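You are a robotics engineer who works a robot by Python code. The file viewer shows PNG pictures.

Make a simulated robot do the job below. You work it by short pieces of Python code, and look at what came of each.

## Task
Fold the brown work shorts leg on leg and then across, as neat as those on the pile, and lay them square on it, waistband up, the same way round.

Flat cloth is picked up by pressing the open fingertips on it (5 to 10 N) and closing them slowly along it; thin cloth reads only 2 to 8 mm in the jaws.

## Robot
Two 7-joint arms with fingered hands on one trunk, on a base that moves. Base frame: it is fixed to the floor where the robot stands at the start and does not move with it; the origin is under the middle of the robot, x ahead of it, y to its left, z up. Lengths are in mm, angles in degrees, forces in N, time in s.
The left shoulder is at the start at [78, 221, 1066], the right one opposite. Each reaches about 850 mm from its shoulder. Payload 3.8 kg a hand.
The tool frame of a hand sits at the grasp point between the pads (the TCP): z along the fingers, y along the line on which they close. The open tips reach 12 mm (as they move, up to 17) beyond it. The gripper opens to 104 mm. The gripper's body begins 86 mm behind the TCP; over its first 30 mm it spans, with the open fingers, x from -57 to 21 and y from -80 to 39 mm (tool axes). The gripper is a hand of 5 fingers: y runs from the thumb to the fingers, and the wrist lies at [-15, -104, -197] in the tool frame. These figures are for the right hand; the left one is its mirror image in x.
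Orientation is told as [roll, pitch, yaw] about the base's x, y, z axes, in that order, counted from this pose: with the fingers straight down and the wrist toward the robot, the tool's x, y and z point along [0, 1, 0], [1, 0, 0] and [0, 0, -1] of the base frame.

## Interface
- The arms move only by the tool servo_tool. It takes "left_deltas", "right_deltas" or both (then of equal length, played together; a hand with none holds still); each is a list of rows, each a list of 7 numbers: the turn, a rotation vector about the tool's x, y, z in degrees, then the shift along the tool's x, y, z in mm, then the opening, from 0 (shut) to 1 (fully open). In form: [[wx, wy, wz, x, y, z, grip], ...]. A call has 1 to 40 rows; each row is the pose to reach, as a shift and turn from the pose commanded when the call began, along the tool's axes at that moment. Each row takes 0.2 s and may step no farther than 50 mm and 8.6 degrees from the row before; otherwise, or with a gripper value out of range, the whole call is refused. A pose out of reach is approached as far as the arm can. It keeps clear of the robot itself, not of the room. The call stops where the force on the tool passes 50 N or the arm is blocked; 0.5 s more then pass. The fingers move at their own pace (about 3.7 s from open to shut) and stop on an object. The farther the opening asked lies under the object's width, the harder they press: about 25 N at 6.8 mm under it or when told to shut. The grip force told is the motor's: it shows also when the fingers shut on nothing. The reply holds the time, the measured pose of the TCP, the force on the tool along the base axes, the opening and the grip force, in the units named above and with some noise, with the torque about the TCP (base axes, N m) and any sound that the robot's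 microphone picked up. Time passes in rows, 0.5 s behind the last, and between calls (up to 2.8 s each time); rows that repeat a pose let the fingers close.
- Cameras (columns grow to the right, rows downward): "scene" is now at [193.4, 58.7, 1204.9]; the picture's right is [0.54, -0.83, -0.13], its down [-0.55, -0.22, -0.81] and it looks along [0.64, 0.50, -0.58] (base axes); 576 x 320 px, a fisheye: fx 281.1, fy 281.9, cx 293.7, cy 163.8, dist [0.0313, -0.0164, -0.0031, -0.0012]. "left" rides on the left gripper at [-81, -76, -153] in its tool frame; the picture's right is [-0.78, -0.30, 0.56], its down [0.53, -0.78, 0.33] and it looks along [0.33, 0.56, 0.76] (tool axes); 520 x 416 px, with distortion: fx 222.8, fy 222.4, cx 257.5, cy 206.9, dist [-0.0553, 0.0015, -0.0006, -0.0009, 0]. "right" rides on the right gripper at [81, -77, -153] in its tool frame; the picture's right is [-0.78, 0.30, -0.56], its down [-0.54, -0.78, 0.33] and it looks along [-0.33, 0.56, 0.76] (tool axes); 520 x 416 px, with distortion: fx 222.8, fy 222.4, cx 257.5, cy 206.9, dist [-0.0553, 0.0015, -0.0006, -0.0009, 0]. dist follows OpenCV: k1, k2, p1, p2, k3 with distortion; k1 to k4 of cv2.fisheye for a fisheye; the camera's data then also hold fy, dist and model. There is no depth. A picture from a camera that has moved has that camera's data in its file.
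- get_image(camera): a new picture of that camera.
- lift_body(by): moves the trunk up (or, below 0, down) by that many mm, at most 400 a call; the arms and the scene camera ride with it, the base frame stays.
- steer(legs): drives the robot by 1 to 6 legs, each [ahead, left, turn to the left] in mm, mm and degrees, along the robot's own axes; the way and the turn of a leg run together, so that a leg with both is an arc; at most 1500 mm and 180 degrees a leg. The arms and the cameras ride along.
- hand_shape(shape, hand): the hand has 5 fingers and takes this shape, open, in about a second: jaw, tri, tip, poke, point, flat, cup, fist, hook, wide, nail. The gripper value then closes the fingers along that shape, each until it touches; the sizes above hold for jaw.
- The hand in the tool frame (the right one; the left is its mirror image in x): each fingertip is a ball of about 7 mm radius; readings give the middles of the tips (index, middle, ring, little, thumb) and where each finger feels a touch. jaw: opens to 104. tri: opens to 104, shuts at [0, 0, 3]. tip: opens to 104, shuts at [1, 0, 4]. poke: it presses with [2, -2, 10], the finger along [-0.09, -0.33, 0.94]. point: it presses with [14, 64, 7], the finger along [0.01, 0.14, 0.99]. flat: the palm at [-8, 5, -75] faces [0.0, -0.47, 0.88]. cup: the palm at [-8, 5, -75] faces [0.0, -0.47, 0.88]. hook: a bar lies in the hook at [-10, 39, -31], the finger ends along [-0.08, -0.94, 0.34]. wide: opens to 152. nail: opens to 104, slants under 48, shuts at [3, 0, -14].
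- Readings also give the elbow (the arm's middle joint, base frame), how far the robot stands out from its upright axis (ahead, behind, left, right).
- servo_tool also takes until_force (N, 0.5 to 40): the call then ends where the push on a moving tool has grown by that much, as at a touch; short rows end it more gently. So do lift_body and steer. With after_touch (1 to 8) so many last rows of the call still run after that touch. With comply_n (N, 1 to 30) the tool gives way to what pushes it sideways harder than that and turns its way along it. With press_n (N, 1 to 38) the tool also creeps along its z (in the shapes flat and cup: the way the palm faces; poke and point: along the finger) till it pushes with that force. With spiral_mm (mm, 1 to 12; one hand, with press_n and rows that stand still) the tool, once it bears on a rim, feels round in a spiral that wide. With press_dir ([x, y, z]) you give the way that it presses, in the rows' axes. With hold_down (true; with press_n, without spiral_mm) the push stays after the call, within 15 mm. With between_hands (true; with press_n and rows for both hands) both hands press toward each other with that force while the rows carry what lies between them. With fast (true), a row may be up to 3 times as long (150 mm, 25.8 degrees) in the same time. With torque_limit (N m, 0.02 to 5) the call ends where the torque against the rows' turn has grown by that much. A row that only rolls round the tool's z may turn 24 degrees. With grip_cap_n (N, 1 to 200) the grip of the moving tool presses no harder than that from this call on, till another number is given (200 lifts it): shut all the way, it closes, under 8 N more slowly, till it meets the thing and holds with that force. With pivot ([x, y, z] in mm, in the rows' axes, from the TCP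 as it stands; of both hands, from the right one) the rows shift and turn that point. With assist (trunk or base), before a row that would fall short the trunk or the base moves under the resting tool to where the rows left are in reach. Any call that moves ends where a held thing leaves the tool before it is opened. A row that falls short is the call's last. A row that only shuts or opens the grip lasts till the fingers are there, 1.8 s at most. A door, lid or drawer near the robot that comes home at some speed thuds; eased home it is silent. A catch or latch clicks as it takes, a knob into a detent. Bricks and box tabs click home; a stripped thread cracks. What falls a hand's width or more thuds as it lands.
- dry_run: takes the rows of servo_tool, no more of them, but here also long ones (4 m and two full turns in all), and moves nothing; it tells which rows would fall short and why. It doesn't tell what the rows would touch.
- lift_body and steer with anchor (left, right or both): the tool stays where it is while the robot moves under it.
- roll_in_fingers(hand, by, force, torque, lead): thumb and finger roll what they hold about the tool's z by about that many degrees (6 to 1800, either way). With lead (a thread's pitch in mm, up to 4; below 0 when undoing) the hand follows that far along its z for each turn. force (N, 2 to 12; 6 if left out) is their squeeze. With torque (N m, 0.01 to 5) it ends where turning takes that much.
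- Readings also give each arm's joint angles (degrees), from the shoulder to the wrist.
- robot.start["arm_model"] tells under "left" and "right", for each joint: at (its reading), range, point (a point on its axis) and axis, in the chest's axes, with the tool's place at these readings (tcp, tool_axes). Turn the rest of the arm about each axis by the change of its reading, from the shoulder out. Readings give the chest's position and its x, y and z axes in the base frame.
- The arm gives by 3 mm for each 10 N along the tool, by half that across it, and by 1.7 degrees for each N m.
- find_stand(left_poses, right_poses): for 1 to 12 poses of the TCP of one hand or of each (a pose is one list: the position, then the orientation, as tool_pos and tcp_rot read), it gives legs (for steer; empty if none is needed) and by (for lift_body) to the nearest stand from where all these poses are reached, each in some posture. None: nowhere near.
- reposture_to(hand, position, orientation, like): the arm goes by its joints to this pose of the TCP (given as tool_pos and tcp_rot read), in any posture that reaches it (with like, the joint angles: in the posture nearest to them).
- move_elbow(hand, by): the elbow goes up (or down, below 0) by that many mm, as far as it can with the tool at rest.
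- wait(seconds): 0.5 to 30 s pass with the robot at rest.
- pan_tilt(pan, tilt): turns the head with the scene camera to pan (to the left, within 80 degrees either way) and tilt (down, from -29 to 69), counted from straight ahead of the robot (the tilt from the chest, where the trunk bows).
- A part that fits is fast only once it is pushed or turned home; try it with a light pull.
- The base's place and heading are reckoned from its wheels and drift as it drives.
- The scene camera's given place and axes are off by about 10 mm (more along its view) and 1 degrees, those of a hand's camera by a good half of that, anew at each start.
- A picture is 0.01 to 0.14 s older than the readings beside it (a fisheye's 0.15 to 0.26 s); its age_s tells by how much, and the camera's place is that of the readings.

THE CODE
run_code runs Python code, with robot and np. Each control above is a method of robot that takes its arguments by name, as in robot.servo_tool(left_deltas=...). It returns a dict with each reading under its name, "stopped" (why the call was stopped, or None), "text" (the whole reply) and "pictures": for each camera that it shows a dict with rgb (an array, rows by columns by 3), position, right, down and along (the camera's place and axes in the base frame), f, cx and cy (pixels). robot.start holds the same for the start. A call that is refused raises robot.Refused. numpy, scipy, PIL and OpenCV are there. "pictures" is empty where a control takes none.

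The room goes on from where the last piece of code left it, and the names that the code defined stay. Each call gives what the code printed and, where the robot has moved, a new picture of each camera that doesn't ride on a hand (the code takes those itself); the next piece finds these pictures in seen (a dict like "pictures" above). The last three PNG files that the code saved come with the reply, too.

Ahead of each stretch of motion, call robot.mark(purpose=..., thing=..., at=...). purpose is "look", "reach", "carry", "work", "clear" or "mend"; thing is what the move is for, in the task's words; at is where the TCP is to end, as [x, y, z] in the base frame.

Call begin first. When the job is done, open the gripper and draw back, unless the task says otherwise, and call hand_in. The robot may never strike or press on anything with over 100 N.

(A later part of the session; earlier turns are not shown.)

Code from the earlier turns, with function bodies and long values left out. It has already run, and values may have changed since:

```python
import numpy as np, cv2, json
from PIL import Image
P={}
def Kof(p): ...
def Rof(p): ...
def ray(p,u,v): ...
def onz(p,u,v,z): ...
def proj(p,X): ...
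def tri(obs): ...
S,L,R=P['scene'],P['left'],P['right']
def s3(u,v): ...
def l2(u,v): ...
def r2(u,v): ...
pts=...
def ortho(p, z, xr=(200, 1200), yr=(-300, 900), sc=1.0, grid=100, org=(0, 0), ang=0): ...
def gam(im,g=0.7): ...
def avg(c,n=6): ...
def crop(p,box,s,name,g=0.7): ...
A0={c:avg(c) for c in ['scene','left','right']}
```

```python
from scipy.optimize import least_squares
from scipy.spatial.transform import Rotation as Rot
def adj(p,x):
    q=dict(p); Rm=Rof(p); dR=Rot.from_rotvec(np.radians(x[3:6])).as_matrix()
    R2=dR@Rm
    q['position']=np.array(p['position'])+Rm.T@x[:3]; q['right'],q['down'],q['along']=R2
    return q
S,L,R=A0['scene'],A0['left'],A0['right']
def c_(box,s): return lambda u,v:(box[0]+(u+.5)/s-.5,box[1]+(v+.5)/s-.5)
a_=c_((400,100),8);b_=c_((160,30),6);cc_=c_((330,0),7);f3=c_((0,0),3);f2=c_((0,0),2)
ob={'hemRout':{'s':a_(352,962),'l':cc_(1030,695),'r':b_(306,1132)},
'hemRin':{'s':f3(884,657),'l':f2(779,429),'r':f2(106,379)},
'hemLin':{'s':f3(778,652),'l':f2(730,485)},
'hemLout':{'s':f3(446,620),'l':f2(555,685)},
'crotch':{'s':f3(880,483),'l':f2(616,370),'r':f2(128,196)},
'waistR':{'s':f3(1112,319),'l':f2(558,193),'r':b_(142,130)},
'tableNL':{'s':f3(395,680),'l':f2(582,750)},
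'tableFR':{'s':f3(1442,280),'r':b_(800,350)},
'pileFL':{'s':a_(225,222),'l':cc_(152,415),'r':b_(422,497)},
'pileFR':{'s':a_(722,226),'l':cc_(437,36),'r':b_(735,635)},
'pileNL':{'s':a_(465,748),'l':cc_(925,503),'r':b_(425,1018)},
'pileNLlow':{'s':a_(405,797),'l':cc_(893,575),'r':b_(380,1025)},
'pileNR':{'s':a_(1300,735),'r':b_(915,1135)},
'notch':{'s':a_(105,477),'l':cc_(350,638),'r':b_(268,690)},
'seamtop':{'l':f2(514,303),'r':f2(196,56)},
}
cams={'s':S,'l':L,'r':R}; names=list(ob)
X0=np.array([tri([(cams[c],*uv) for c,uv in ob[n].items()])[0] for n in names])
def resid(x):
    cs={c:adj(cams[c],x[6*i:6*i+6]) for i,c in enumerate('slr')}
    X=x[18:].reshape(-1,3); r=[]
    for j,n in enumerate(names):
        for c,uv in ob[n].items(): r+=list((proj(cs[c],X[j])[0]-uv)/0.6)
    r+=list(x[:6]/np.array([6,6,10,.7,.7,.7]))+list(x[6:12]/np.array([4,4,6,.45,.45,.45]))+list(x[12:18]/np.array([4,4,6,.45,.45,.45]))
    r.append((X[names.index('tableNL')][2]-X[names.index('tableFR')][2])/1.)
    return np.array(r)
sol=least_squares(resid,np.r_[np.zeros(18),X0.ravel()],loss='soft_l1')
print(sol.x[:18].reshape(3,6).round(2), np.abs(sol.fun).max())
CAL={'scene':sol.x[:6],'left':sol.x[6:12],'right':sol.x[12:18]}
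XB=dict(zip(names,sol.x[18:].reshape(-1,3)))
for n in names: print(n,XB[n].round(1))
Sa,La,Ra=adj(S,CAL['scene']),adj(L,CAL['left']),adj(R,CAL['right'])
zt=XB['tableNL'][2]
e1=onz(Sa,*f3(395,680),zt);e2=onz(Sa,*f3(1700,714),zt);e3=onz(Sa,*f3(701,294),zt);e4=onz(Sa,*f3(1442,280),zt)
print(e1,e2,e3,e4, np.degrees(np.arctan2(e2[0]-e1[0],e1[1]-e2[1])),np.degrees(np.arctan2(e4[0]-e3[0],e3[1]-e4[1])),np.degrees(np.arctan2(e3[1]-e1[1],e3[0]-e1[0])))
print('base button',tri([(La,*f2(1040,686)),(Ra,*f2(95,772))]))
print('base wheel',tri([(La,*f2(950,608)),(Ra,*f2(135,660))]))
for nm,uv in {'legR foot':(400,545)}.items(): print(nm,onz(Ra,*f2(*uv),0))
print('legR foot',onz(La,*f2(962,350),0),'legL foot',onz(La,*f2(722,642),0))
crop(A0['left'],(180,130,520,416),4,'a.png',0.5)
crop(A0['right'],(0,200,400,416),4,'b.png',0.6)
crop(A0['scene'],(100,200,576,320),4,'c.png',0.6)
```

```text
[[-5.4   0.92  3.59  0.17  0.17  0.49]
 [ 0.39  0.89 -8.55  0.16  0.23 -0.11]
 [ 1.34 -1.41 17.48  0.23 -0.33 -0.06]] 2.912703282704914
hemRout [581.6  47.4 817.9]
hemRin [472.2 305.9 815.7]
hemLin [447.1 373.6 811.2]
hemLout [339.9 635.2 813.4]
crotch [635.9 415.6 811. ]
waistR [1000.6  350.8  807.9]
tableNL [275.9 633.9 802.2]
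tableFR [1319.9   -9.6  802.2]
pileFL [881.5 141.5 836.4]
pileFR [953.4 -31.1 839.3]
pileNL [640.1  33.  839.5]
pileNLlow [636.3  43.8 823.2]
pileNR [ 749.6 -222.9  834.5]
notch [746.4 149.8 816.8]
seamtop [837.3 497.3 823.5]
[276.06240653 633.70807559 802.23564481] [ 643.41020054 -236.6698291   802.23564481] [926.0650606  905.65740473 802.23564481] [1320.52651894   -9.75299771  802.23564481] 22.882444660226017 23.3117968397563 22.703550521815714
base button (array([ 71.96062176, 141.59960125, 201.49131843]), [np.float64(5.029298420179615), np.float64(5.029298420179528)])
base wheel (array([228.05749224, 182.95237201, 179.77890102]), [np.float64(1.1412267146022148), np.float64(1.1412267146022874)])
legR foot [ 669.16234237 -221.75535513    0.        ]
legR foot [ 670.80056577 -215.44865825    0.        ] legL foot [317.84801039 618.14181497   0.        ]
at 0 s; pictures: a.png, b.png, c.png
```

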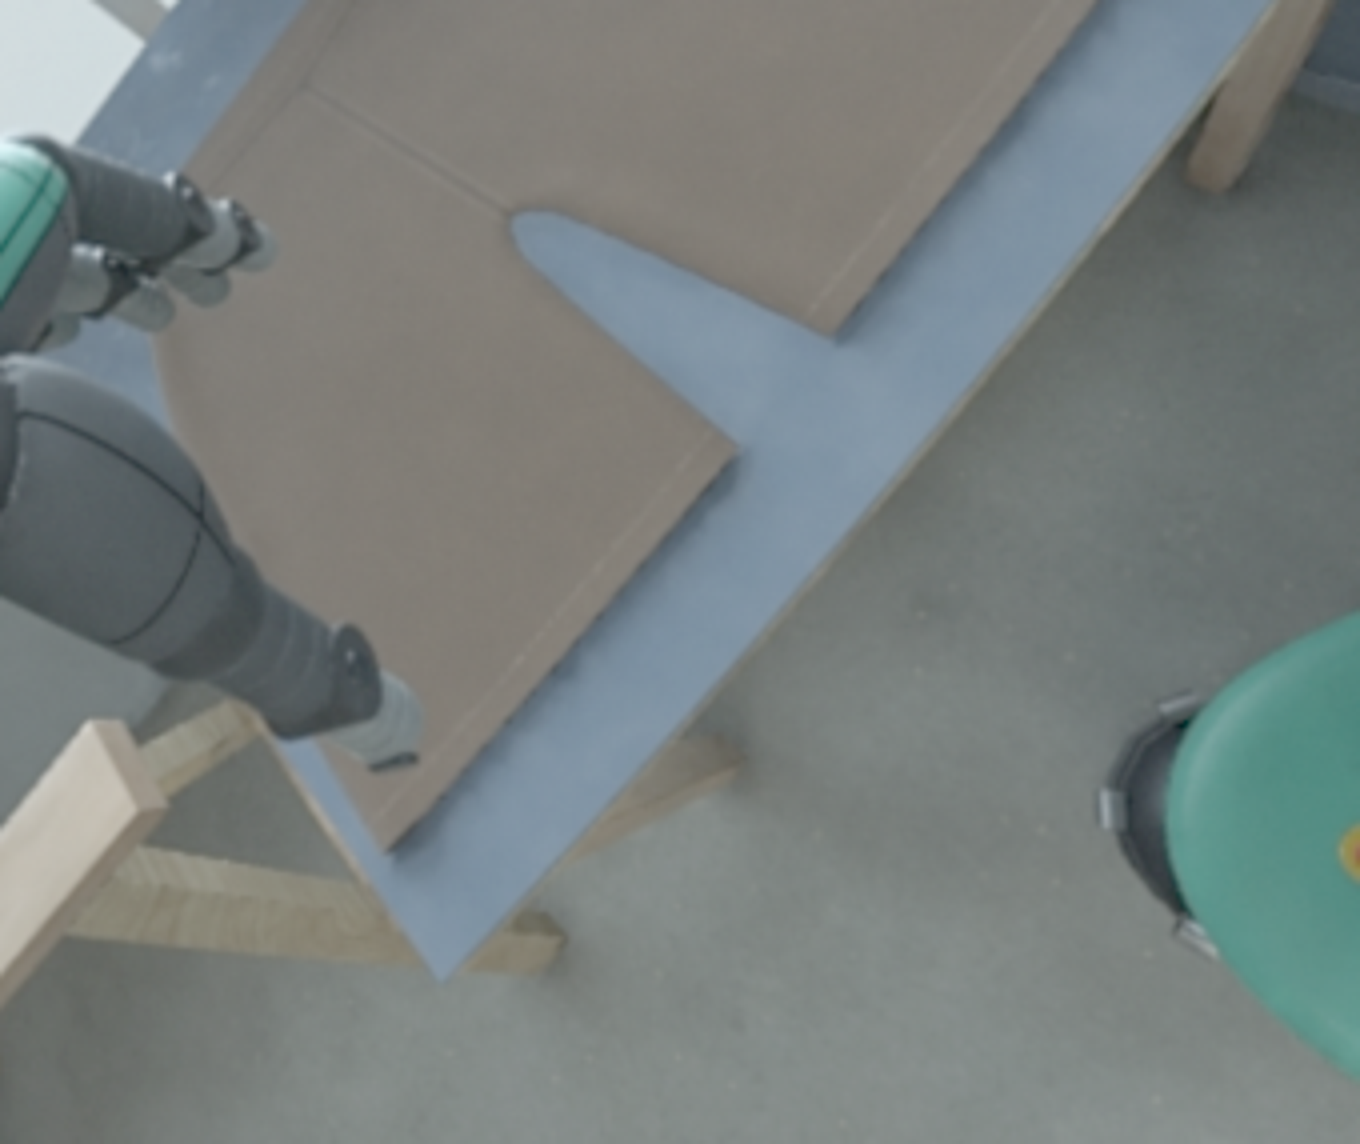

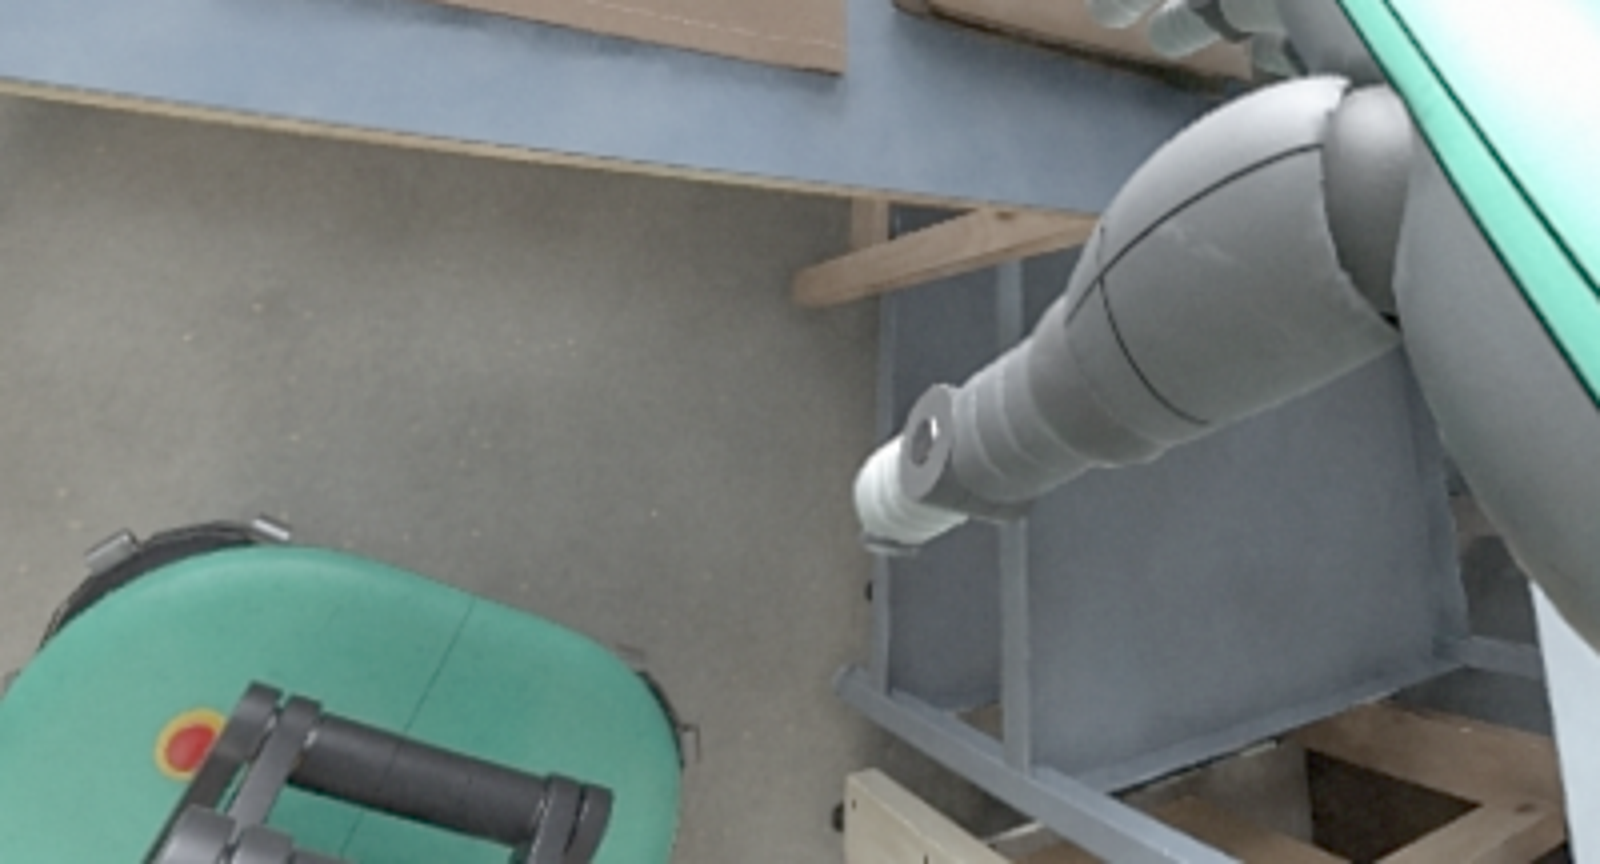

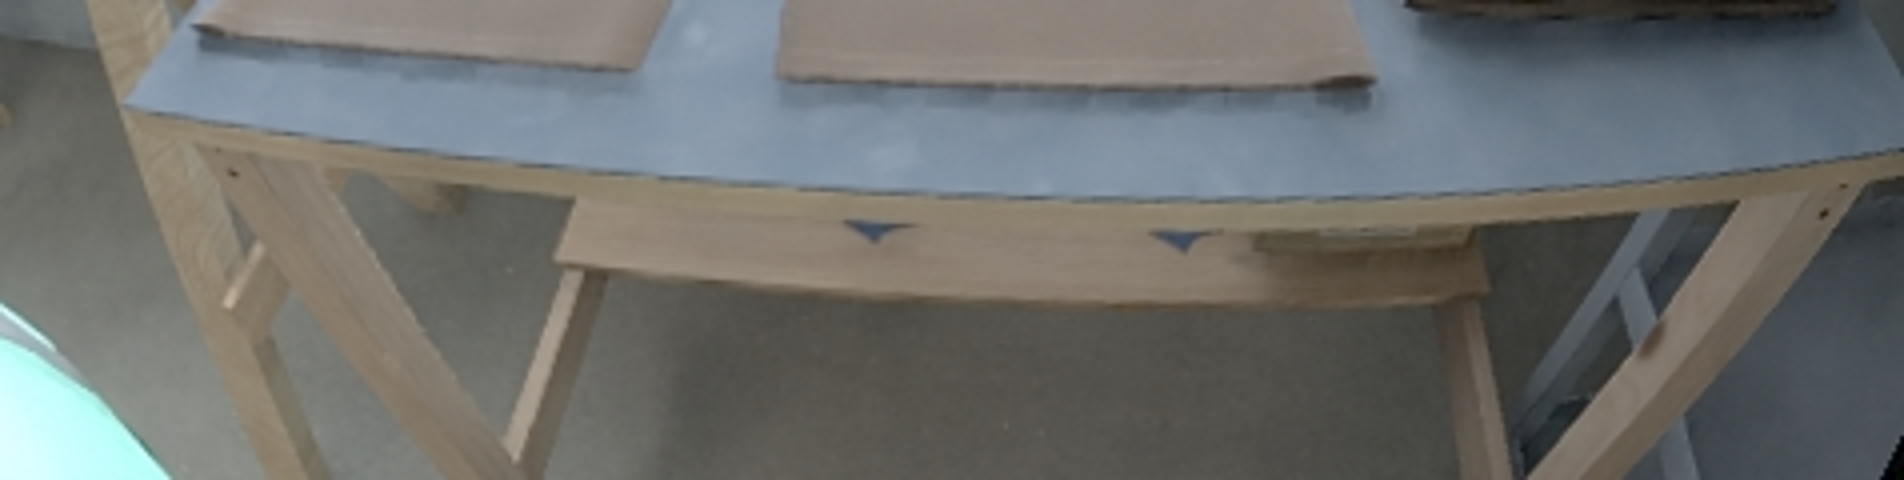

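```python
ANG=22.9; ORG=np.array([276.,634.])
def Rz(a): a=np.radians(a); return np.array([[np.cos(a),-np.sin(a),0],[np.sin(a),np.cos(a),0],[0,0,1]])
def T2B(p): p=np.array(p,float); return Rz(ANG)@p+np.r_[ORG,0]
def B2T(p): return Rz(-ANG)@(np.array(p,float)-np.r_[ORG,0])
for n in names: print(n,B2T(XB[n]).round(0))
print('robot',B2T([4,-1,0]).round())
def oT(p,z,ur=(-50,750),vr=(-1050,50),sc=1.2,grid=50): return ortho(p,z,xr=ur,yr=vr,sc=sc,grid=grid,org=ORG,ang=ANG)
Image.fromarray(gam(oT(Sa,812))).save('a.png')
fl=[gam(oT(p,0,ur=(-900,700),vr=(-1500,500),sc=0.4,grid=200),0.6) for p in (La,Ra)]
Image.fromarray(np.hstack(fl)).save('b.png')
R0=np.array([[0,1,0],[1,0,0],[0,0,-1.]]).T
def rpy2R(r): return Rot.from_euler('xyz',r,degrees=True).as_matrix()@R0
def R2rpy(Rm): return Rot.from_matrix(Rm@R0.T).as_euler('xyz',degrees=True)
ST=dict(robot.start)
def rowto(h,p,Rm,g,st=None):
    st=st or ST
    p0=np.array(st[h+'_tool_pos']);Rc=rpy2R(st[h+'_tcp_rot'])
    return list(Rot.from_matrix(Rc.T@Rm).as_rotvec(degrees=True))+list(Rc.T@(np.array(p)-p0))+[g]
for x in (700,760,800,850,900,950,1000):
    r=robot.dry_run(left_deltas=[rowto('left',[x,221,815],rpy2R([0,0,0]),1)])
    print(x,r['text'])
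print(r.keys())
```

```text
hemRout [  53. -659.  818.]
hemRin [  53. -379.  816.]
hemLin [  56. -306.  811.]
hemLout [ 59. -24. 813.]
crotch [ 247. -341.  811.]
waistR [ 557. -543.  808.]
tableNL [ -0.  -0. 802.]
tableFR [ 711. -999.  802.]
pileFL [ 366. -689.  836.]
pileFR [ 365. -876.  839.]
pileNL [ 102. -695.  839.]
pileNLlow [ 102. -684.  823.]
pileNR [ 103. -974.  835.]
notch [ 245. -629.  817.]
seamtop [ 464. -344.  823.]
robot [-498. -479.    0.]
700 every row is in reach
left fingertips at the last pose, as now bent (base frame): [[758.0, 215.0, 812.0], [759.0, 232.0, 811.0], [760.0, 249.0, 815.0], [757.0, 264.0, 834.0], [641.0, 221.0, 813.0]]
760 every row is in reach
left fingertips at the last pose, as now bent (base frame): [[818.0, 215.0, 812.0], [819.0, 232.0, 811.0], [820.0, 249.0, 815.0], [817.0, 264.0, 834.0], [701.0, 221.0, 813.0]]
800 every row is in reach
left fingertips at the last pose, as now bent (base frame): [[858.0, 215.0, 812.0], [859.0, 232.0, 811.0], [860.0, 249.0, 815.0], [857.0, 264.0, 834.0], [741.0, 221.0, 813.0]]
850 left hand would fall short: row 1 (row 1: joint 1, 2 at its end (1 is at the shoulder); short by 120.0 mm and 0.0 degrees; the last pose is in reach with the trunk moved by -100.0 mm; with assist the robot looks for a place from which the rows are in reach)
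left fingertips at the last pose, as now bent (base frame): [[908.0, 215.0, 812.0], [909.0, 232.0, 811.0], [910.0, 249.0, 815.0], [907.0, 264.0, 834.0], [791.0, 221.0, 813.0]]
900 left hand would fall short: row 1 (row 1: the arm is stretched; short by 123.0 mm and 0.0 degrees; no clear posture reaches the last pose from here; it does with the base 100.0 mm ahead and 0.0 to the left and the trunk moved by -150.0; with assist the robot looks for a place from which the rows are in reach)
left fingertips at the last pose, as now bent (base frame): [[958.0, 215.0, 812.0], [959.0, 232.0, 811.0], [960.0, 249.0, 815.0], [957.0, 264.0, 834.0], [841.0, 221.0, 813.0]]
950 left hand would fall short: row 1 (row 1: the arm is stretched; short by 183.0 mm and 0.0 degrees; no clear posture reaches the last pose from here; it does with the base 200.0 mm ahead and 0.0 to the left; with assist the robot looks for a place from which the rows are in reach)
left fingertips at the last pose, as now bent (base frame): [[1008.0, 215.0, 812.0], [1009.0, 232.0, 811.0], [1010.0, 249.0, 815.0], [1007.0, 264.0, 834.0], [891.0, 221.0, 813.0]]
1000 left hand would fall short: row 1 (row 1: the arm is stretched; short by 242.0 mm and 0.0 degrees; no clear posture reaches the last pose from here; it does with the base 200.0 mm ahead and 0.0 to the left and the trunk moved by -150.0; with assist the robot looks for a place from which the rows are in reach)
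left fingertips at the last pose, as now bent (base frame): [[1058.0, 215.0, 812.0], [1059.0, 232.0, 811.0], [1060.0, 249.0, 815.0], [1057.0, 264.0, 834.0], [941.0, 221.0, 813.0]]
dict_keys(['stopped', 'text', 'left hand would fall short', 'left fingertips at the last pose, as now bent (base frame)', 'pictures'])
at 0 s; pictures: scene, a.png, b.png
```

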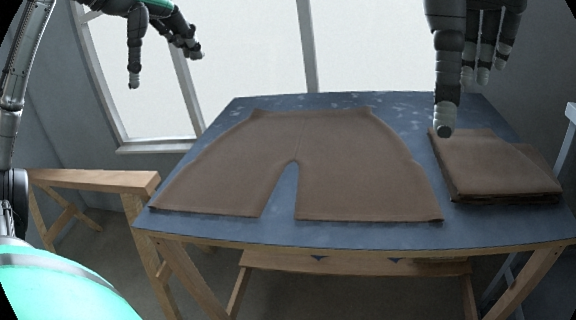

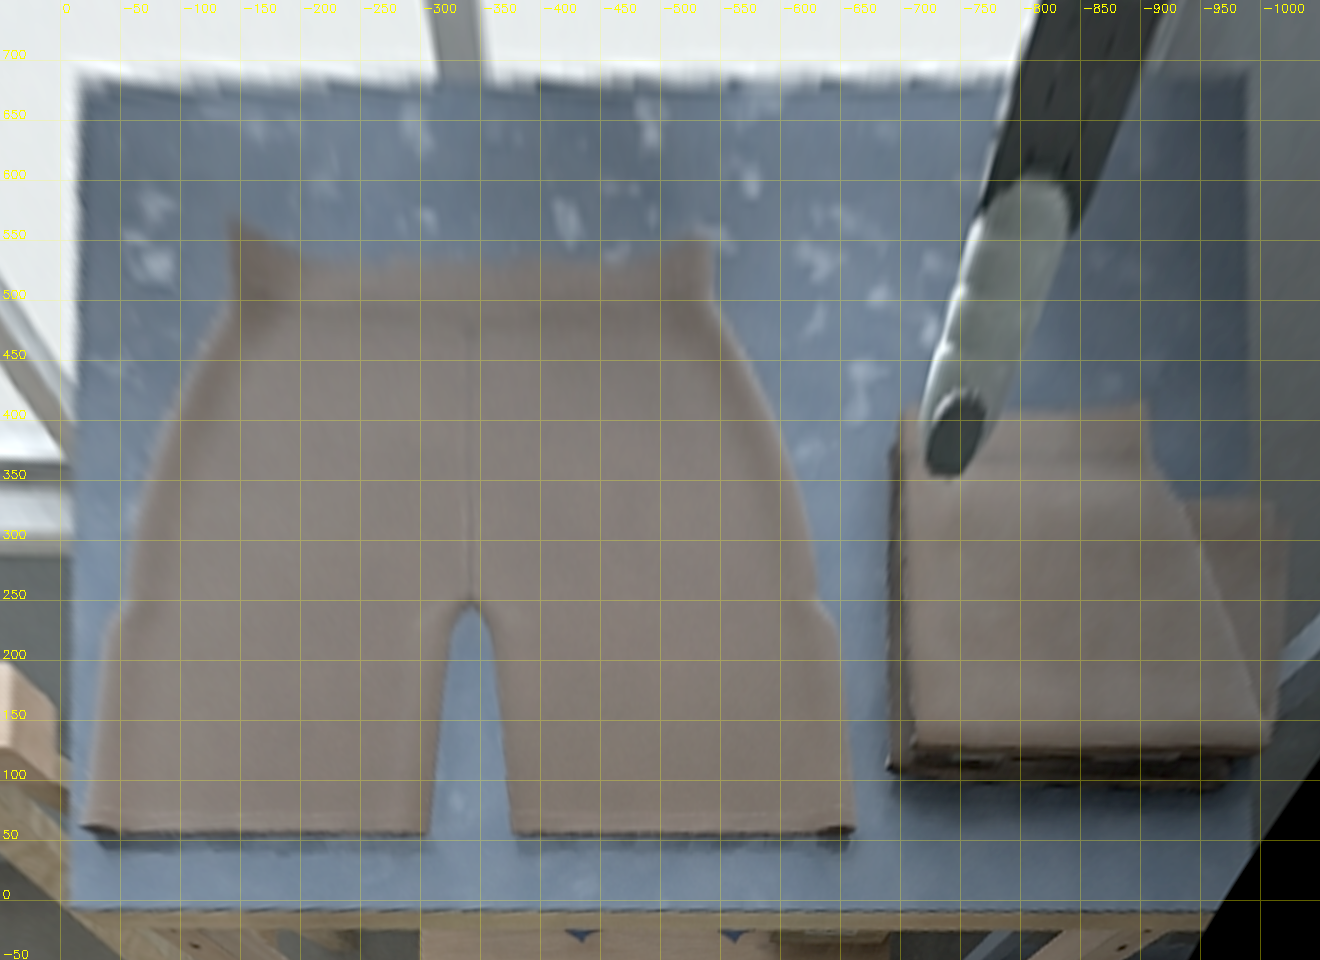

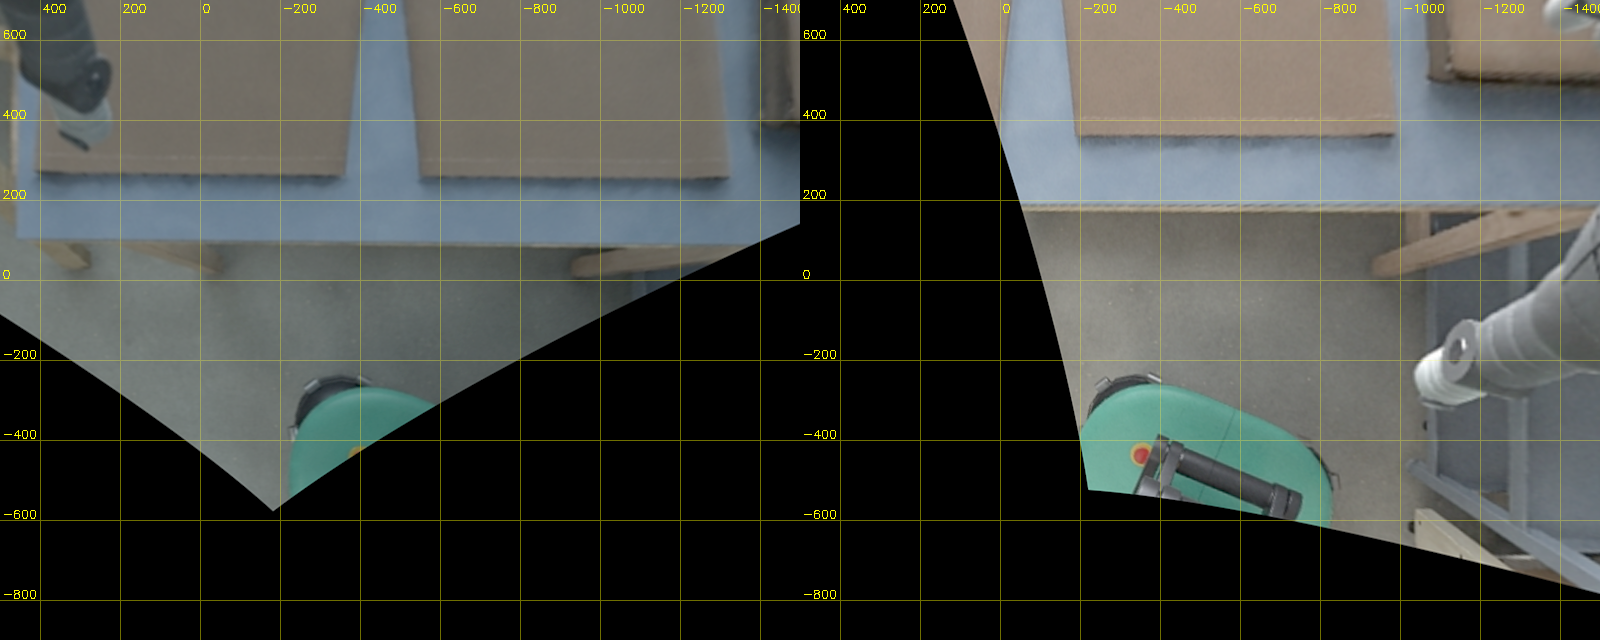

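```python
def onv(p,u,v,vv):
    o=B2T(p['position']); d=Rz(-ANG)@ray(p,u,v); return o+d*(vv-o[1])/d[1]
for uv in [(1703,310),(1697,340),(1662,525)]:
    print(uv,[onv(Sa,*f3(*uv),vv).round() for vv in (-1020,-1050)])
for uv in [(770,695),(800,820),(425,738),(640,830),(730,720),(425,790)]:
    print(uv,onv(Ra,*f2(*uv),-1035).round())
crop(A0['right'],(200,130,520,416),4,'a.png',0.55)
crop(A0['scene'],(0,0,200,320),4,'b.png',0.7)
AM=robot.start['arm_model']
def fk(h,q):
    m=AM[h]; Rm=np.eye(3); t=np.zeros(3); pts=[];axs=[]
    for i in range(7):
        a=np.array(m['axis'][i]);a/=np.linalg.norm(a);p=np.array(m['point'][i])
        pts.append(Rm@p+t);axs.append(Rm@a)
        Ri=Rot.from_rotvec(a*np.radians(q[i]-m['at'][i])).as_matrix()
        t=t+Rm@(p-Ri@p); Rm=Rm@Ri
    return Rm@np.array(m['tcp'])+t, Rm@np.array(m['tool_axes']).T, np.array(pts), np.array(axs)
for h in ('left','right'):
    p,Rm,pts,_=fk(h,AM[h]['at']); C=np.array(ST['chest axes']).T; c=np.array(ST['chest position'])
    print(C@p+c, (C@pts.T).T+c)
    p,Rm,pts,_=fk(h,np.zeros(7)); print(p,pts.round())
```

```text
(1703, 310) [array([  238., -1020.,   986.]), array([  268., -1050.,   974.])]
(1697, 340) [array([  235., -1020.,   961.]), array([  265., -1050.,   947.])]
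(1662, 525) [array([  197., -1020.,   807.]), array([  225., -1050.,   785.])]
(770, 695) [ -233. -1035.   951.]
(800, 820) [ -352. -1035.   963.]
(425, 738) [ -458. -1035.    10.]
(640, 830) [ -428. -1035.   733.]
(730, 720) [ -266. -1035.   895.]
(425, 790) [ -572. -1035.    19.]
[ 404.9169   438.2801  1131.79016] [[  77.90037  151.79605 1065.61058]
 [  77.90037  220.89605 1065.60367]
 [  76.84071  308.39591 1063.79582]
 [  93.35418  513.4969  1081.96062]
 [ 163.65687  513.70183 1165.29367]
 [ 301.84647  453.61159 1329.67604]
 [ 334.64976  453.60384 1285.47803]]
[   4.68930595  206.06734439 -840.07886332] [[  40.  152.    0.]
 [  40.  221.    0.]
 [  40.  221.  -87.]
 [  69.  221. -292.]
 [  40.  221. -397.]
 [  40.  221. -620.]
 [  40.  221. -675.]]
[ 422.03391   72.37759 1121.4448 ] [[  77.90037 -152.30395 1065.64099]
 [  77.90037 -221.30395 1065.64789]
 [ 144.30381 -243.10243 1118.43273]
 [ 302.39799 -265.49817 1249.40081]
 [ 322.74618 -164.29542 1284.44758]
 [ 317.9958    56.00908 1318.74777]
 [ 350.9439    56.40134 1274.72009]]
[   4.62497992 -206.18482788 -840.05786933] [[  40. -152.    0.]
 [  40. -221.    0.]
 [  40. -221.  -87.]
 [  69. -221. -292.]
 [  40. -221. -397.]
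 [  40. -221. -620.]
 [  40. -221. -675.]]
at 0 s; pictures: a.png, b.png
```

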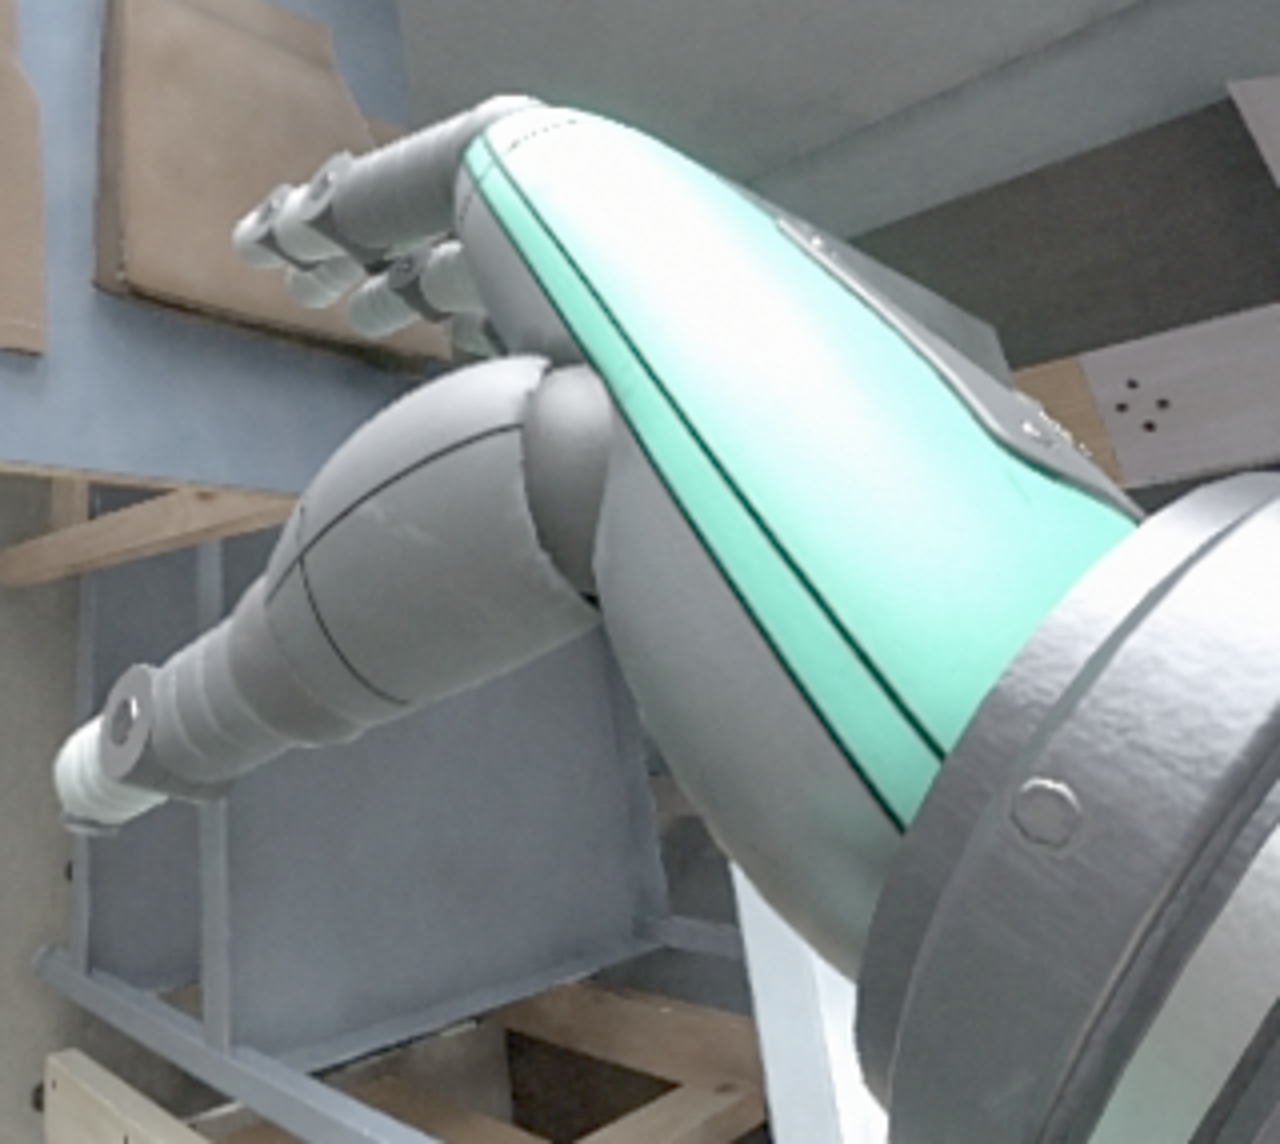

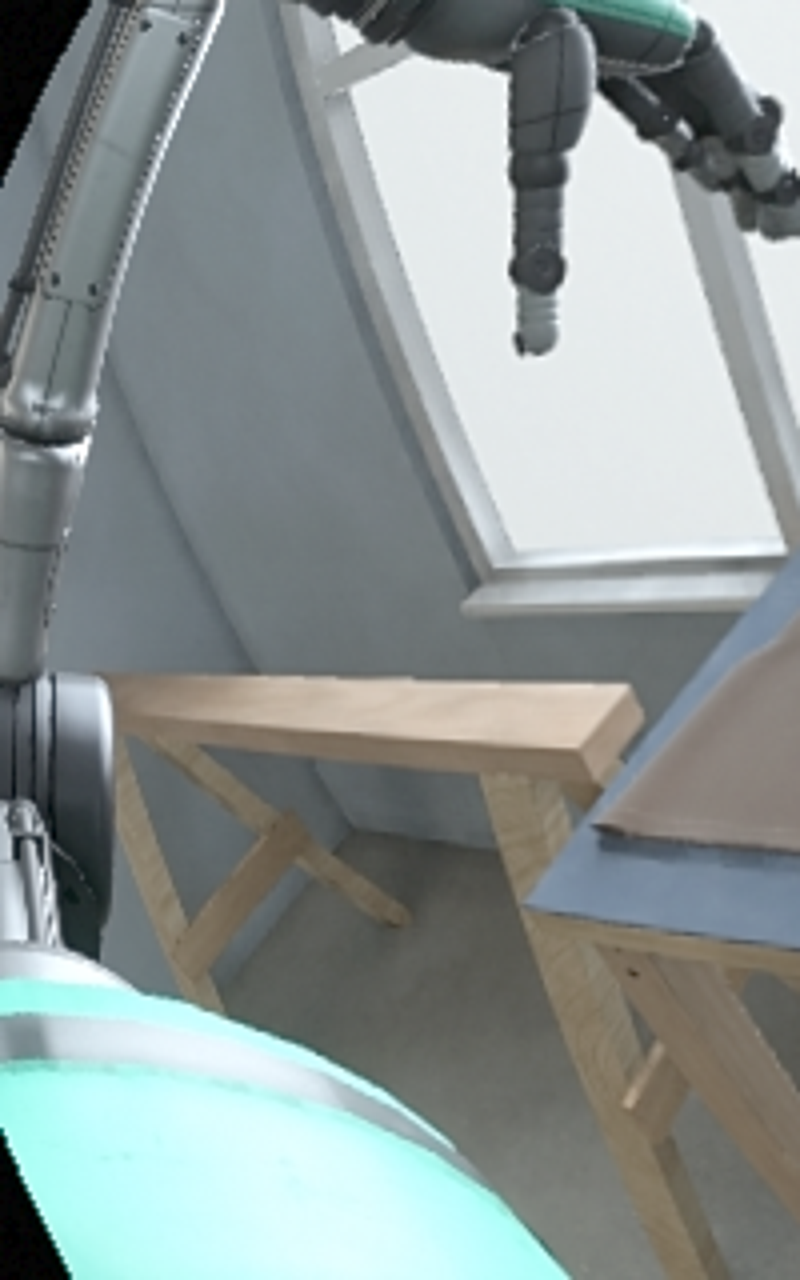

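```python
def fkf(h,q):
    m=AMN[h]; Rm=np.eye(3); t=np.zeros(3); pts=np.zeros((7,3));axs=np.zeros((7,3))
    for i in range(7):
        p=m['p'][i]; pts[i]=Rm@p+t; axs[i]=Rm@m['a'][i]
        th=np.radians(q[i]-m['at'][i]); K=m['K'][i]; Ri=np.eye(3)+np.sin(th)*K+(1-np.cos(th))*m['K2'][i]
        t=t+Rm@(p-Ri@p); Rm=Rm@Ri
    return Rm@m['tcp']+t, Rm@m['R'], pts, axs
AMN={}
for h in AM:
    a=np.array(AM[h]['axis']);a/=np.linalg.norm(a,axis=1)[:,None]
    K=[np.array([[0,-x[2],x[1]],[x[2],0,-x[0]],[-x[1],x[0],0]]) for x in a]
    U,_,Vt=np.linalg.svd(np.array(AM[h]['tool_axes']).T)
    AMN[h]=dict(a=a,p=np.array(AM[h]['point']),at=np.array(AM[h]['at']),K=K,K2=[k@k for k in K],tcp=np.array(AM[h]['tcp']),R=U@Vt,rng=np.array(AM[h]['range']))
def ik(h,p,Rm,q0,it=60,ns=0.3):
    q=np.array(q0,float); lo,hi=AMN[h]['rng'].T; mid=(lo+hi)/2; half=(hi-lo)/2
    for k in range(it):
        pp,RR,pts,axs=fkf(h,q)
        e=np.r_[(p-pp)/300,cv2.Rodrigues(Rm@RR.T)[0].ravel()]
        J=np.vstack([np.cross(axs,pp-pts).T/300,axs.T])
        x=(q-mid)/half; W=1/(1+8*x**8)
        Jw=J*W; Ji=(W[:,None]*Jw.T)@np.linalg.inv(Jw@Jw.T+1e-4*np.eye(6))
        dq=Ji@e
        if k<it-8: dq+=(np.eye(7)-np.linalg.pinv(J)@J)@(-ns*x**5)
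        n=np.abs(dq).max()
        if n>0.25: dq*=0.25/n
        q=np.clip(q+np.degrees(dq),lo+1,hi-1)
    pp,RR,pts,axs=fkf(h,q)
    return q,np.linalg.norm(p-pp),np.degrees(np.linalg.norm(cv2.Rodrigues(Rm@RR.T)[0])),pts
def Rx(a): return Rot.from_euler('x',a,degrees=True).as_matrix()
def Ry(a): return Rot.from_euler('y',a,degrees=True).as_matrix()
def chestT(stand,ch):
    # stand (u,v,heading), ch (x,z,pitch)
    Rb=Rz(stand[2]); return np.r_[stand[:2],0]+Rb@np.array([ch[0],0,ch[1]]), Rb@Ry(ch[2])
def handR(yaw,lean=0,roll=0):
    # table frame: yaw about z; lean>0 : wrist toward -u about closing line; roll>0 : wrist toward right (-v)
    s=1 if yaw>0 else -1
    return Rx(roll)@Rz(yaw)@R0@Ry(0)@Rot.from_euler('y',-s*lean,degrees=True).as_matrix()
WR={'right':np.array([-15,-104,-197.]),'left':np.array([15,-104,-197.])}
print(handR(90,30)@WR['right'],handR(-90,30)@WR['left'],handR(-90,0,40)@WR['left'])
def chain(h,seq,ch,q=None):
    q=np.array(AM[h]['at']) if q is None else q
    for nm,st,p,Rm in seq:
        c,C=chestT(np.array(st,float),ch)
        q,ep,er,pts=ik(h,C.T@(np.array(p)-c),C.T@Rm,q)
        print(f'{h:5s} {nm:8s} e {ep:5.1f} {er:4.1f} q',q.round().astype(int),'elb',(C@pts[3]+c).round().astype(int),'wr',(C@pts[5]+c).round().astype(int))
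    return q
SA=(-175,-370,15);SB=(-175,-600,15)
for ch in [(39,1075,13.8),(25,1175,7),(15,1250,3)]:
    print(ch)
    chain('right',[('above',SA,(500,-180,900),handR(80,25)),('pick',SA,(510,-165,815),handR(80,25)),('lift',SA,(510,-235,900),handR(80,25,10)),('end',SB,(510,-515,830),handR(85,25,25))],ch)
    chain('left',[('above',SA,(90,-50,900),handR(-90,0)),('pick',SA,(90,-50,815),handR(-90,0)),('lift',SA,(90,-215,1010),handR(-90,0,15)),('end',SB,(90,-635,830),handR(-90,0,40))],ch)
```

```text
[ -85.50961894 -104.          178.10700455] [-85.50961894 104.         178.10700455] [ 15.         -46.96053702 217.7606667 ]
(39, 1075, 13.8)
right above    e  16.9 25.3 q [ 114   21 -102   71  -96   43 -171] elb [ 247 -567 1110] wr [ 422 -289 1091]
right pick     e  15.2 23.2 q [ 109   15 -111   63  -96   32 -171] elb [ 249 -534 1083] wr [ 430 -270 1007]
right lift     e  22.3 25.7 q [ 115   36 -105   82  -94   31 -171] elb [ 237 -643 1106] wr [ 429 -378 1072]
right end      e   0.0  0.0 q [ 119   39 -132   84 -142  -13 -139] elb [ 230 -892 1111] wr [ 432 -682  956]
left  above    e   0.0  0.0 q [  0  88  21 128 127 -82 -68] elb [-207  153 1059] wr [ 105   54 1097]
left  pick     e   0.0  0.0 q [  5  81   2 128 114 -77 -73] elb [-210  148 1019] wr [ 105   54 1012]
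left  lift     e   0.0  0.0 q [112  50 -65 132 123 -88 -17] elb [ -15  117 1107] wr [ 105 -165 1228]
left  end      e   0.0  0.0 q [111  -7 -96 109  95 -84  10] elb [ 134 -358 1099] wr [ 105 -682 1048]
(25, 1175, 7)
right above    e  16.0 23.1 q [ 110   11 -129   64  -81   21 -171] elb [ 231 -524 1217] wr [ 420 -285 1092]
right pick     e  16.1 29.1 q [  96    4 -128   48  -81   17 -171] elb [ 227 -490 1149] wr [ 428 -271 1008]
right lift     e   8.3  0.9 q [ 118   14 -146   73 -149   -6 -113] elb [ 226 -547 1250] wr [ 422 -353 1070]
right end      e   0.0  0.0 q [  92   34 -121   69 -143  -17 -148] elb [ 226 -870 1133] wr [ 432 -682  956]
left  above    e   0.0  0.0 q [ 13  80 -15 124 112 -76 -74] elb [-211  145 1114] wr [ 105   54 1097]
left  pick     e   0.0  0.0 q [ 13  74 -27 118 103 -71 -80] elb [-207  137 1079] wr [ 105   54 1012]
left  lift     e   0.0  0.0 q [ 93  54 -74 137 106 -80 -21] elb [ -40  123 1164] wr [ 105 -165 1228]
left  end      e   0.0  0.0 q [  84   -6 -103  103   76  -85    7] elb [ 115 -357 1102] wr [ 105 -682 1048]
(15, 1250, 3)
right above    e  14.8 25.3 q [  89   10 -116   53  -96   22 -171] elb [ 222 -519 1217] wr [ 417 -284 1092]
right pick     e  20.5 45.2 q [  73    1 -104   30  -94   19 -171] elb [ 192 -475 1142] wr [ 421 -279 1010]
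right lift     e   0.0  0.0 q [ 100   12 -143   62 -137   -7 -130] elb [ 226 -536 1260] wr [ 423 -357 1067]
right end      e   0.0  0.0 q [  76   25 -120   50 -142  -25 -151] elb [ 211 -828 1153] wr [ 432 -682  956]
left  above    e   0.0  0.0 q [ 11  71 -26 117 102 -74 -79] elb [-211  132 1148] wr [ 105   54 1097]
left  pick     e   0.0  0.0 q [ 12  65 -36 107  96 -68 -87] elb [-202  118 1114] wr [ 105   54 1012]
left  lift     e   0.0  0.0 q [ 74  54 -76 137  91 -77 -25] elb [ -58  119 1193] wr [ 105 -165 1228]
left  end      e   0.0  0.0 q [  63   -4 -102   94   59  -87   -1] elb [  73 -358 1099] wr [ 105 -682 1048]
at 0 s; pictures: none, as the robot has not moved
```

```python
qR0=np.array([60,50,-60,90,90,-60,0.])
def handB(yaw=0,back=0,side=0): return Rx(side)@Ry(-back)@Rz(yaw)@R0
print(handB(0,40)@WR['right'])
SC=(-360,-620,0)
for ch in [(25,1175,7),(15,1225,4)]:
    print(ch)
    q=chain('right',[('above',SA,(500,-180,900),handR(80,25)),('pick',SA,(510,-165,815),handR(80,25)),('lift',SA,(510,-235,900),handR(80,25,10)),('end',SB,(510,-515,830),handR(85,25,25)),
      ('up',SB,(480,-600,930),handR(45,10,10)),('above2',SC,(275,-590,900),handB()),('pick2',SC,(275,-590,820),handB()),('lift2',SC,(275,-590,1130),handB(0,30)),('over',SC,(390,-935,1120),handB(0,35)),('mid',SC,(250,-935,990),handB(0,40)),('down',SC,(105,-935,860),handB(0,45))],ch,qR0)
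    q=chain('left',[('above',SA,(90,-50,900),handR(-90,0)),('pick',SA,(90,-50,815),handR(-90,0)),('lift',SA,(90,-215,1010),handR(-90,0,15)),('end',SB,(90,-635,830),handR(-90,0,40)),
      ('up',SB,(150,-600,930),handR(-45,0,10)),('above2',SC,(275,-380,900),handB()),('pick2',SC,(275,-380,820),handB()),('lift2',SC,(275,-380,1130),handB(0,30)),('over',SC,(390,-725,1120),handB(0,35)),('mid',SC,(250,-725,990),handB(0,40)),('down',SC,(105,-725,860),handB(0,45))],ch)
```

```text
[-206.29778119  -15.           84.06084389]
(25, 1175, 7)
right above    e   0.0  0.0 q [ 76  14 -68  62  57 -51 -27] elb [ 220 -537 1075] wr [ 413 -271 1085]
right pick     e   0.0  0.0 q [ 71   5 -68  45  57 -40 -36] elb [ 202 -495 1050] wr [ 423 -256 1000]
right lift     e   0.0  0.0 q [ 66  25 -58  73  62 -45 -34] elb [ 206 -603 1043] wr [ 423 -356 1066]
right end      e   0.0  0.0 q [ 45  25 -36  69  85 -39 -75] elb [ 151 -855  970] wr [ 431 -682  956]
right up       e   0.0  0.0 q [ 56  43 -44  95  54 -62   7] elb [ 172 -926 1037] wr [ 392 -693 1113]
right above2   e   0.0  0.0 q [ 77  12 -74  75  36 -77  62] elb [ -19 -873 1077] wr [ 170 -605 1097]
right pick2    e   0.0  0.0 q [ 69  10 -75  69  29 -69  63] elb [ -33 -863 1040] wr [ 170 -605 1017]
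right lift2    e   0.0  0.0 q [ 98  20 -78  97  27 -84  74] elb [ -11 -912 1181] wr [  86 -605 1248]
right over     e   0.0  0.0 q [ 84  55 -63  84  42 -42  39] elb [ -107 -1064  1140] wr [ 191 -950 1221]
right mid      e   0.0  0.0 q [ 46  79 -53 119  -1 -37  85] elb [ -232 -1124  1122] wr [  43 -950 1074]
right down     e   0.0  0.0 q [ 14  89 -59 128 -58 -56 131] elb [ -277 -1133  1142] wr [-108 -950  925]
left  above    e   0.0  0.0 q [ 13  80 -15 124 112 -76 -74] elb [-211  145 1114] wr [ 105   54 1097]
left  pick     e   0.0  0.0 q [ 13  74 -27 118 103 -71 -80] elb [-207  137 1079] wr [ 105   54 1012]
left  lift     e   0.0  0.0 q [ 93  54 -74 137 106 -80 -21] elb [ -40  123 1164] wr [ 105 -165 1228]
left  end      e   0.0  0.0 q [  84   -6 -103  103   76  -85    7] elb [ 115 -357 1102] wr [ 105 -682 1048]
left  up       e   0.0  0.0 q [ 93  21 -93 130  57 -75  51] elb [  83 -222 1150] wr [  87 -551 1139]
left  above2   e   0.0  0.0 q [ 75  52 -73  92  52 -62  44] elb [-105 -186 1104] wr [ 171 -365 1097]
left  pick2    e   0.0  0.0 q [ 62  48 -67  87  43 -56  44] elb [-112 -200 1057] wr [ 171 -365 1017]
left  lift2    e   0.0  0.0 q [ 79  62 -56 113  39 -64  52] elb [-140 -152 1138] wr [  86 -365 1249]
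left  over     e   0.0  0.0 q [ 95  -5 -76  54  16 -63  68] elb [  -7 -453 1168] wr [ 191 -710 1222]
left  mid      e   0.0  0.0 q [ 61   5 -70  93 -21 -81  72] elb [ -53 -403 1005] wr [  43 -710 1074]
left  down     e   0.0  0.0 q [ 16   3 -66 102 -67 -70  74] elb [-237 -410  883] wr [-108 -710  926]
(15, 1225, 4)
right above    e   0.0  0.0 q [ 69  10 -68  54  57 -45 -33] elb [ 202 -522 1110] wr [ 413 -271 1085]
right pick     e   0.0  0.0 q [ 68  -8 -65  18  69 -31 -57] elb [ 171 -438 1108] wr [ 423 -256 1000]
right lift     e   0.0  0.0 q [ 60  22 -58  65  63 -40 -41] elb [ 190 -589 1078] wr [ 423 -356 1066]
right end      e   0.0  0.0 q [ 41  17 -29  56  87 -41 -90] elb [ 137 -820 1011] wr [ 431 -682  956]
right up       e   0.0  0.0 q [ 45  37 -38  90  48 -60   1] elb [ 149 -907 1053] wr [ 392 -693 1113]
right above2   e   0.0  0.0 q [ 65   8 -68  69  27 -73  58] elb [ -44 -855 1090] wr [ 170 -605 1097]
right pick2    e   0.0  0.0 q [ 61   5 -72  59  23 -62  60] elb [ -55 -839 1069] wr [ 170 -605 1017]
right lift2    e   0.0  0.0 q [ 81  18 -72  96  16 -83  70] elb [ -24 -905 1169] wr [  86 -605 1248]
right over     e   0.0  0.0 q [ 73  52 -59  82  35 -38  41] elb [ -115 -1057  1164] wr [ 191 -950 1221]
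right mid      e   0.0  0.0 q [ 28  71 -41 113 -10 -34  84] elb [ -239 -1111  1127] wr [  43 -950 1074]
right down     e   0.0  0.0 q [-15  74 -32 118 -67 -47 128] elb [ -314 -1117  1122] wr [-108 -950  925]
left  above    e   0.0  0.0 q [ 13  74 -24 119 105 -75 -77] elb [-212  136 1135] wr [ 105   54 1097]
left  pick     e   0.0  0.0 q [ 14  68 -35 110  98 -69 -84] elb [-204  124 1102] wr [ 105   54 1012]
left  lift     e   0.0  0.0 q [ 80  54 -76 137  96 -78 -24] elb [ -54  120 1184] wr [ 105 -165 1228]
left  end      e   0.0  0.0 q [  70   -5 -103   97   65  -86    1] elb [  87 -357 1099] wr [ 105 -682 1048]
left  up       e   0.0  0.0 q [ 76  22 -92 127  45 -76  45] elb [  57 -223 1132] wr [  87 -551 1139]
left  above2   e   0.0  0.0 q [ 65  48 -70  86  47 -57  43] elb [-113 -200 1126] wr [ 171 -365 1097]
left  pick2    e   0.0  0.0 q [ 54  42 -64  78  39 -51  41] elb [-119 -222 1081] wr [ 171 -365 1017]
left  lift2    e   0.0  0.0 q [ 65  60 -52 113  32 -60  53] elb [-153 -156 1160] wr [  86 -365 1249]
left  over     e   0.0  0.0 q [ 86  -6 -75  51  10 -60  70] elb [ -20 -459 1191] wr [ 191 -710 1222]
left  mid      e   0.0  0.0 q [ 52   4 -69  87 -27 -75  75] elb [ -82 -408 1032] wr [  43 -710 1074]
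left  down     e   0.0  0.0 q [ 14   3 -67  92 -69 -68  83] elb [-241 -409  936] wr [-108 -710  926]
at 0 s; pictures: none, as the robot has not moved
```

```python
def upd(r,show=True):
    global ST
    for k,v in r.items():
        if k not in('pictures','text'): ST[k]=v
    if show: print(r['text'])
    return r
robot.mark(purpose='reach',thing='brown work shorts',at=[round(x) for x in T2B([90,-50,815])])
upd(robot.lift_body(by=100),False)
r=upd(robot.pan_tilt(pan=-15,tilt=56))
```

```text
time: 3.4
left_tool_pos: [405.3, 438.7, 1231.2]
left_tcp_rot: [-0.3, 0.6, 0.3]
left_contact_force: [0.0, -0.1, 0.0]
left_ft_torque: [0.0, -0.02, 0.0]
left_finger_gap: 103.7
left_gripper_force: 0.0
left_shape: jaw
left_fingertips: [[-6.1, 57.7, 2.8], [10.5, 58.1, 3.7], [28.1, 60.2, 0.3], [43.2, 57.4, -18.7], [-0.9, -59.2, 2.0]]
left_joint angles: [15.3, 93.4, 33.2, 103.4, 94.3, -94.9, 15.7]
left_elbow: [60.9, 512.0, 1214.1]
right_tool_pos: [422.1, 72.4, 1221.2]
right_tcp_rot: [0.0, 0.2, 0.6]
right_contact_force: [-0.2, 0.1, -0.1]
right_ft_torque: [-0.02, -0.03, -0.01]
right_finger_gap: 103.7
right_gripper_force: 0.0
right_shape: jaw
right_fingertips: [[5.6, 58.4, 2.4], [-10.7, 58.9, 4.7], [-27.8, 58.6, 0.1], [-43.5, 57.2, -19.1], [0.0, -59.5, 2.0]]
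right_joint angles: [127.3, 13.2, -79.5, 95.7, -94.7, 99.3, -98.9]
right_elbow: [287.9, -259.9, 1331.0]
trunk travel left (down, up): [-253.0, 203.0]
robot x, y, heading: [4.2, -0.8, -0.1]
stands out: [500.0, 320.0, 570.0, 320.0]
chest position: [1.9, 0.4, 1180.9]
chest axes: [[0.9939, 0.0, -0.1099], [0.0, 1.0, -0.0001], [0.1099, 0.0001, 0.9939]]
head pan, tilt: [-15.0, 55.9]
at 3 s; pictures: scene
```

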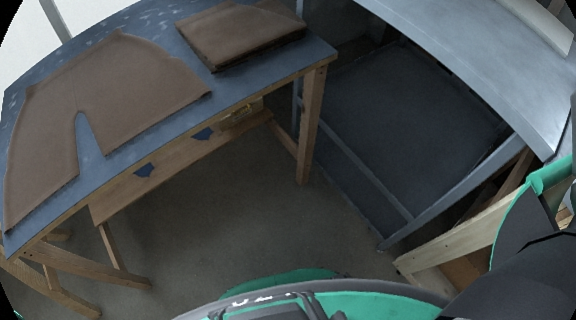

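```python
A1={c:avg(c,4) for c in ['scene','left','right']}
S1=adj(A1['scene'],CAL['scene']);L1=adj(A1['left'],CAL['left']);R1=adj(A1['right'],CAL['right'])
print({k:v for k,v in A1['scene'].items() if k!='rgb'})
crop(A1['scene'],(0,0,576,320),3,'a.png',0.6)
crop(A1['right'],(0,0,520,416),2,'b.png',0.6)
Image.fromarray(gam(oT(S1,812))).save('c.png')
```

```text
{'position': array([ 120.3,  -20.5, 1278.3]), 'right': array([-0.2575, -0.9659,  0.0286]), 'down': array([-0.8566,  0.2145, -0.4694]), 'along': array([ 0.4472, -0.1454, -0.8825]), 'f': 281.1, 'cx': 293.7, 'cy': 163.8, 'fy': 281.9, 'dist': array([ 0.0313, -0.0164, -0.0031, -0.0012]), 'model': 'fisheye', 'age_s': 0.17, 't': None}
at 3 s; pictures: a.png, b.png, c.png
```

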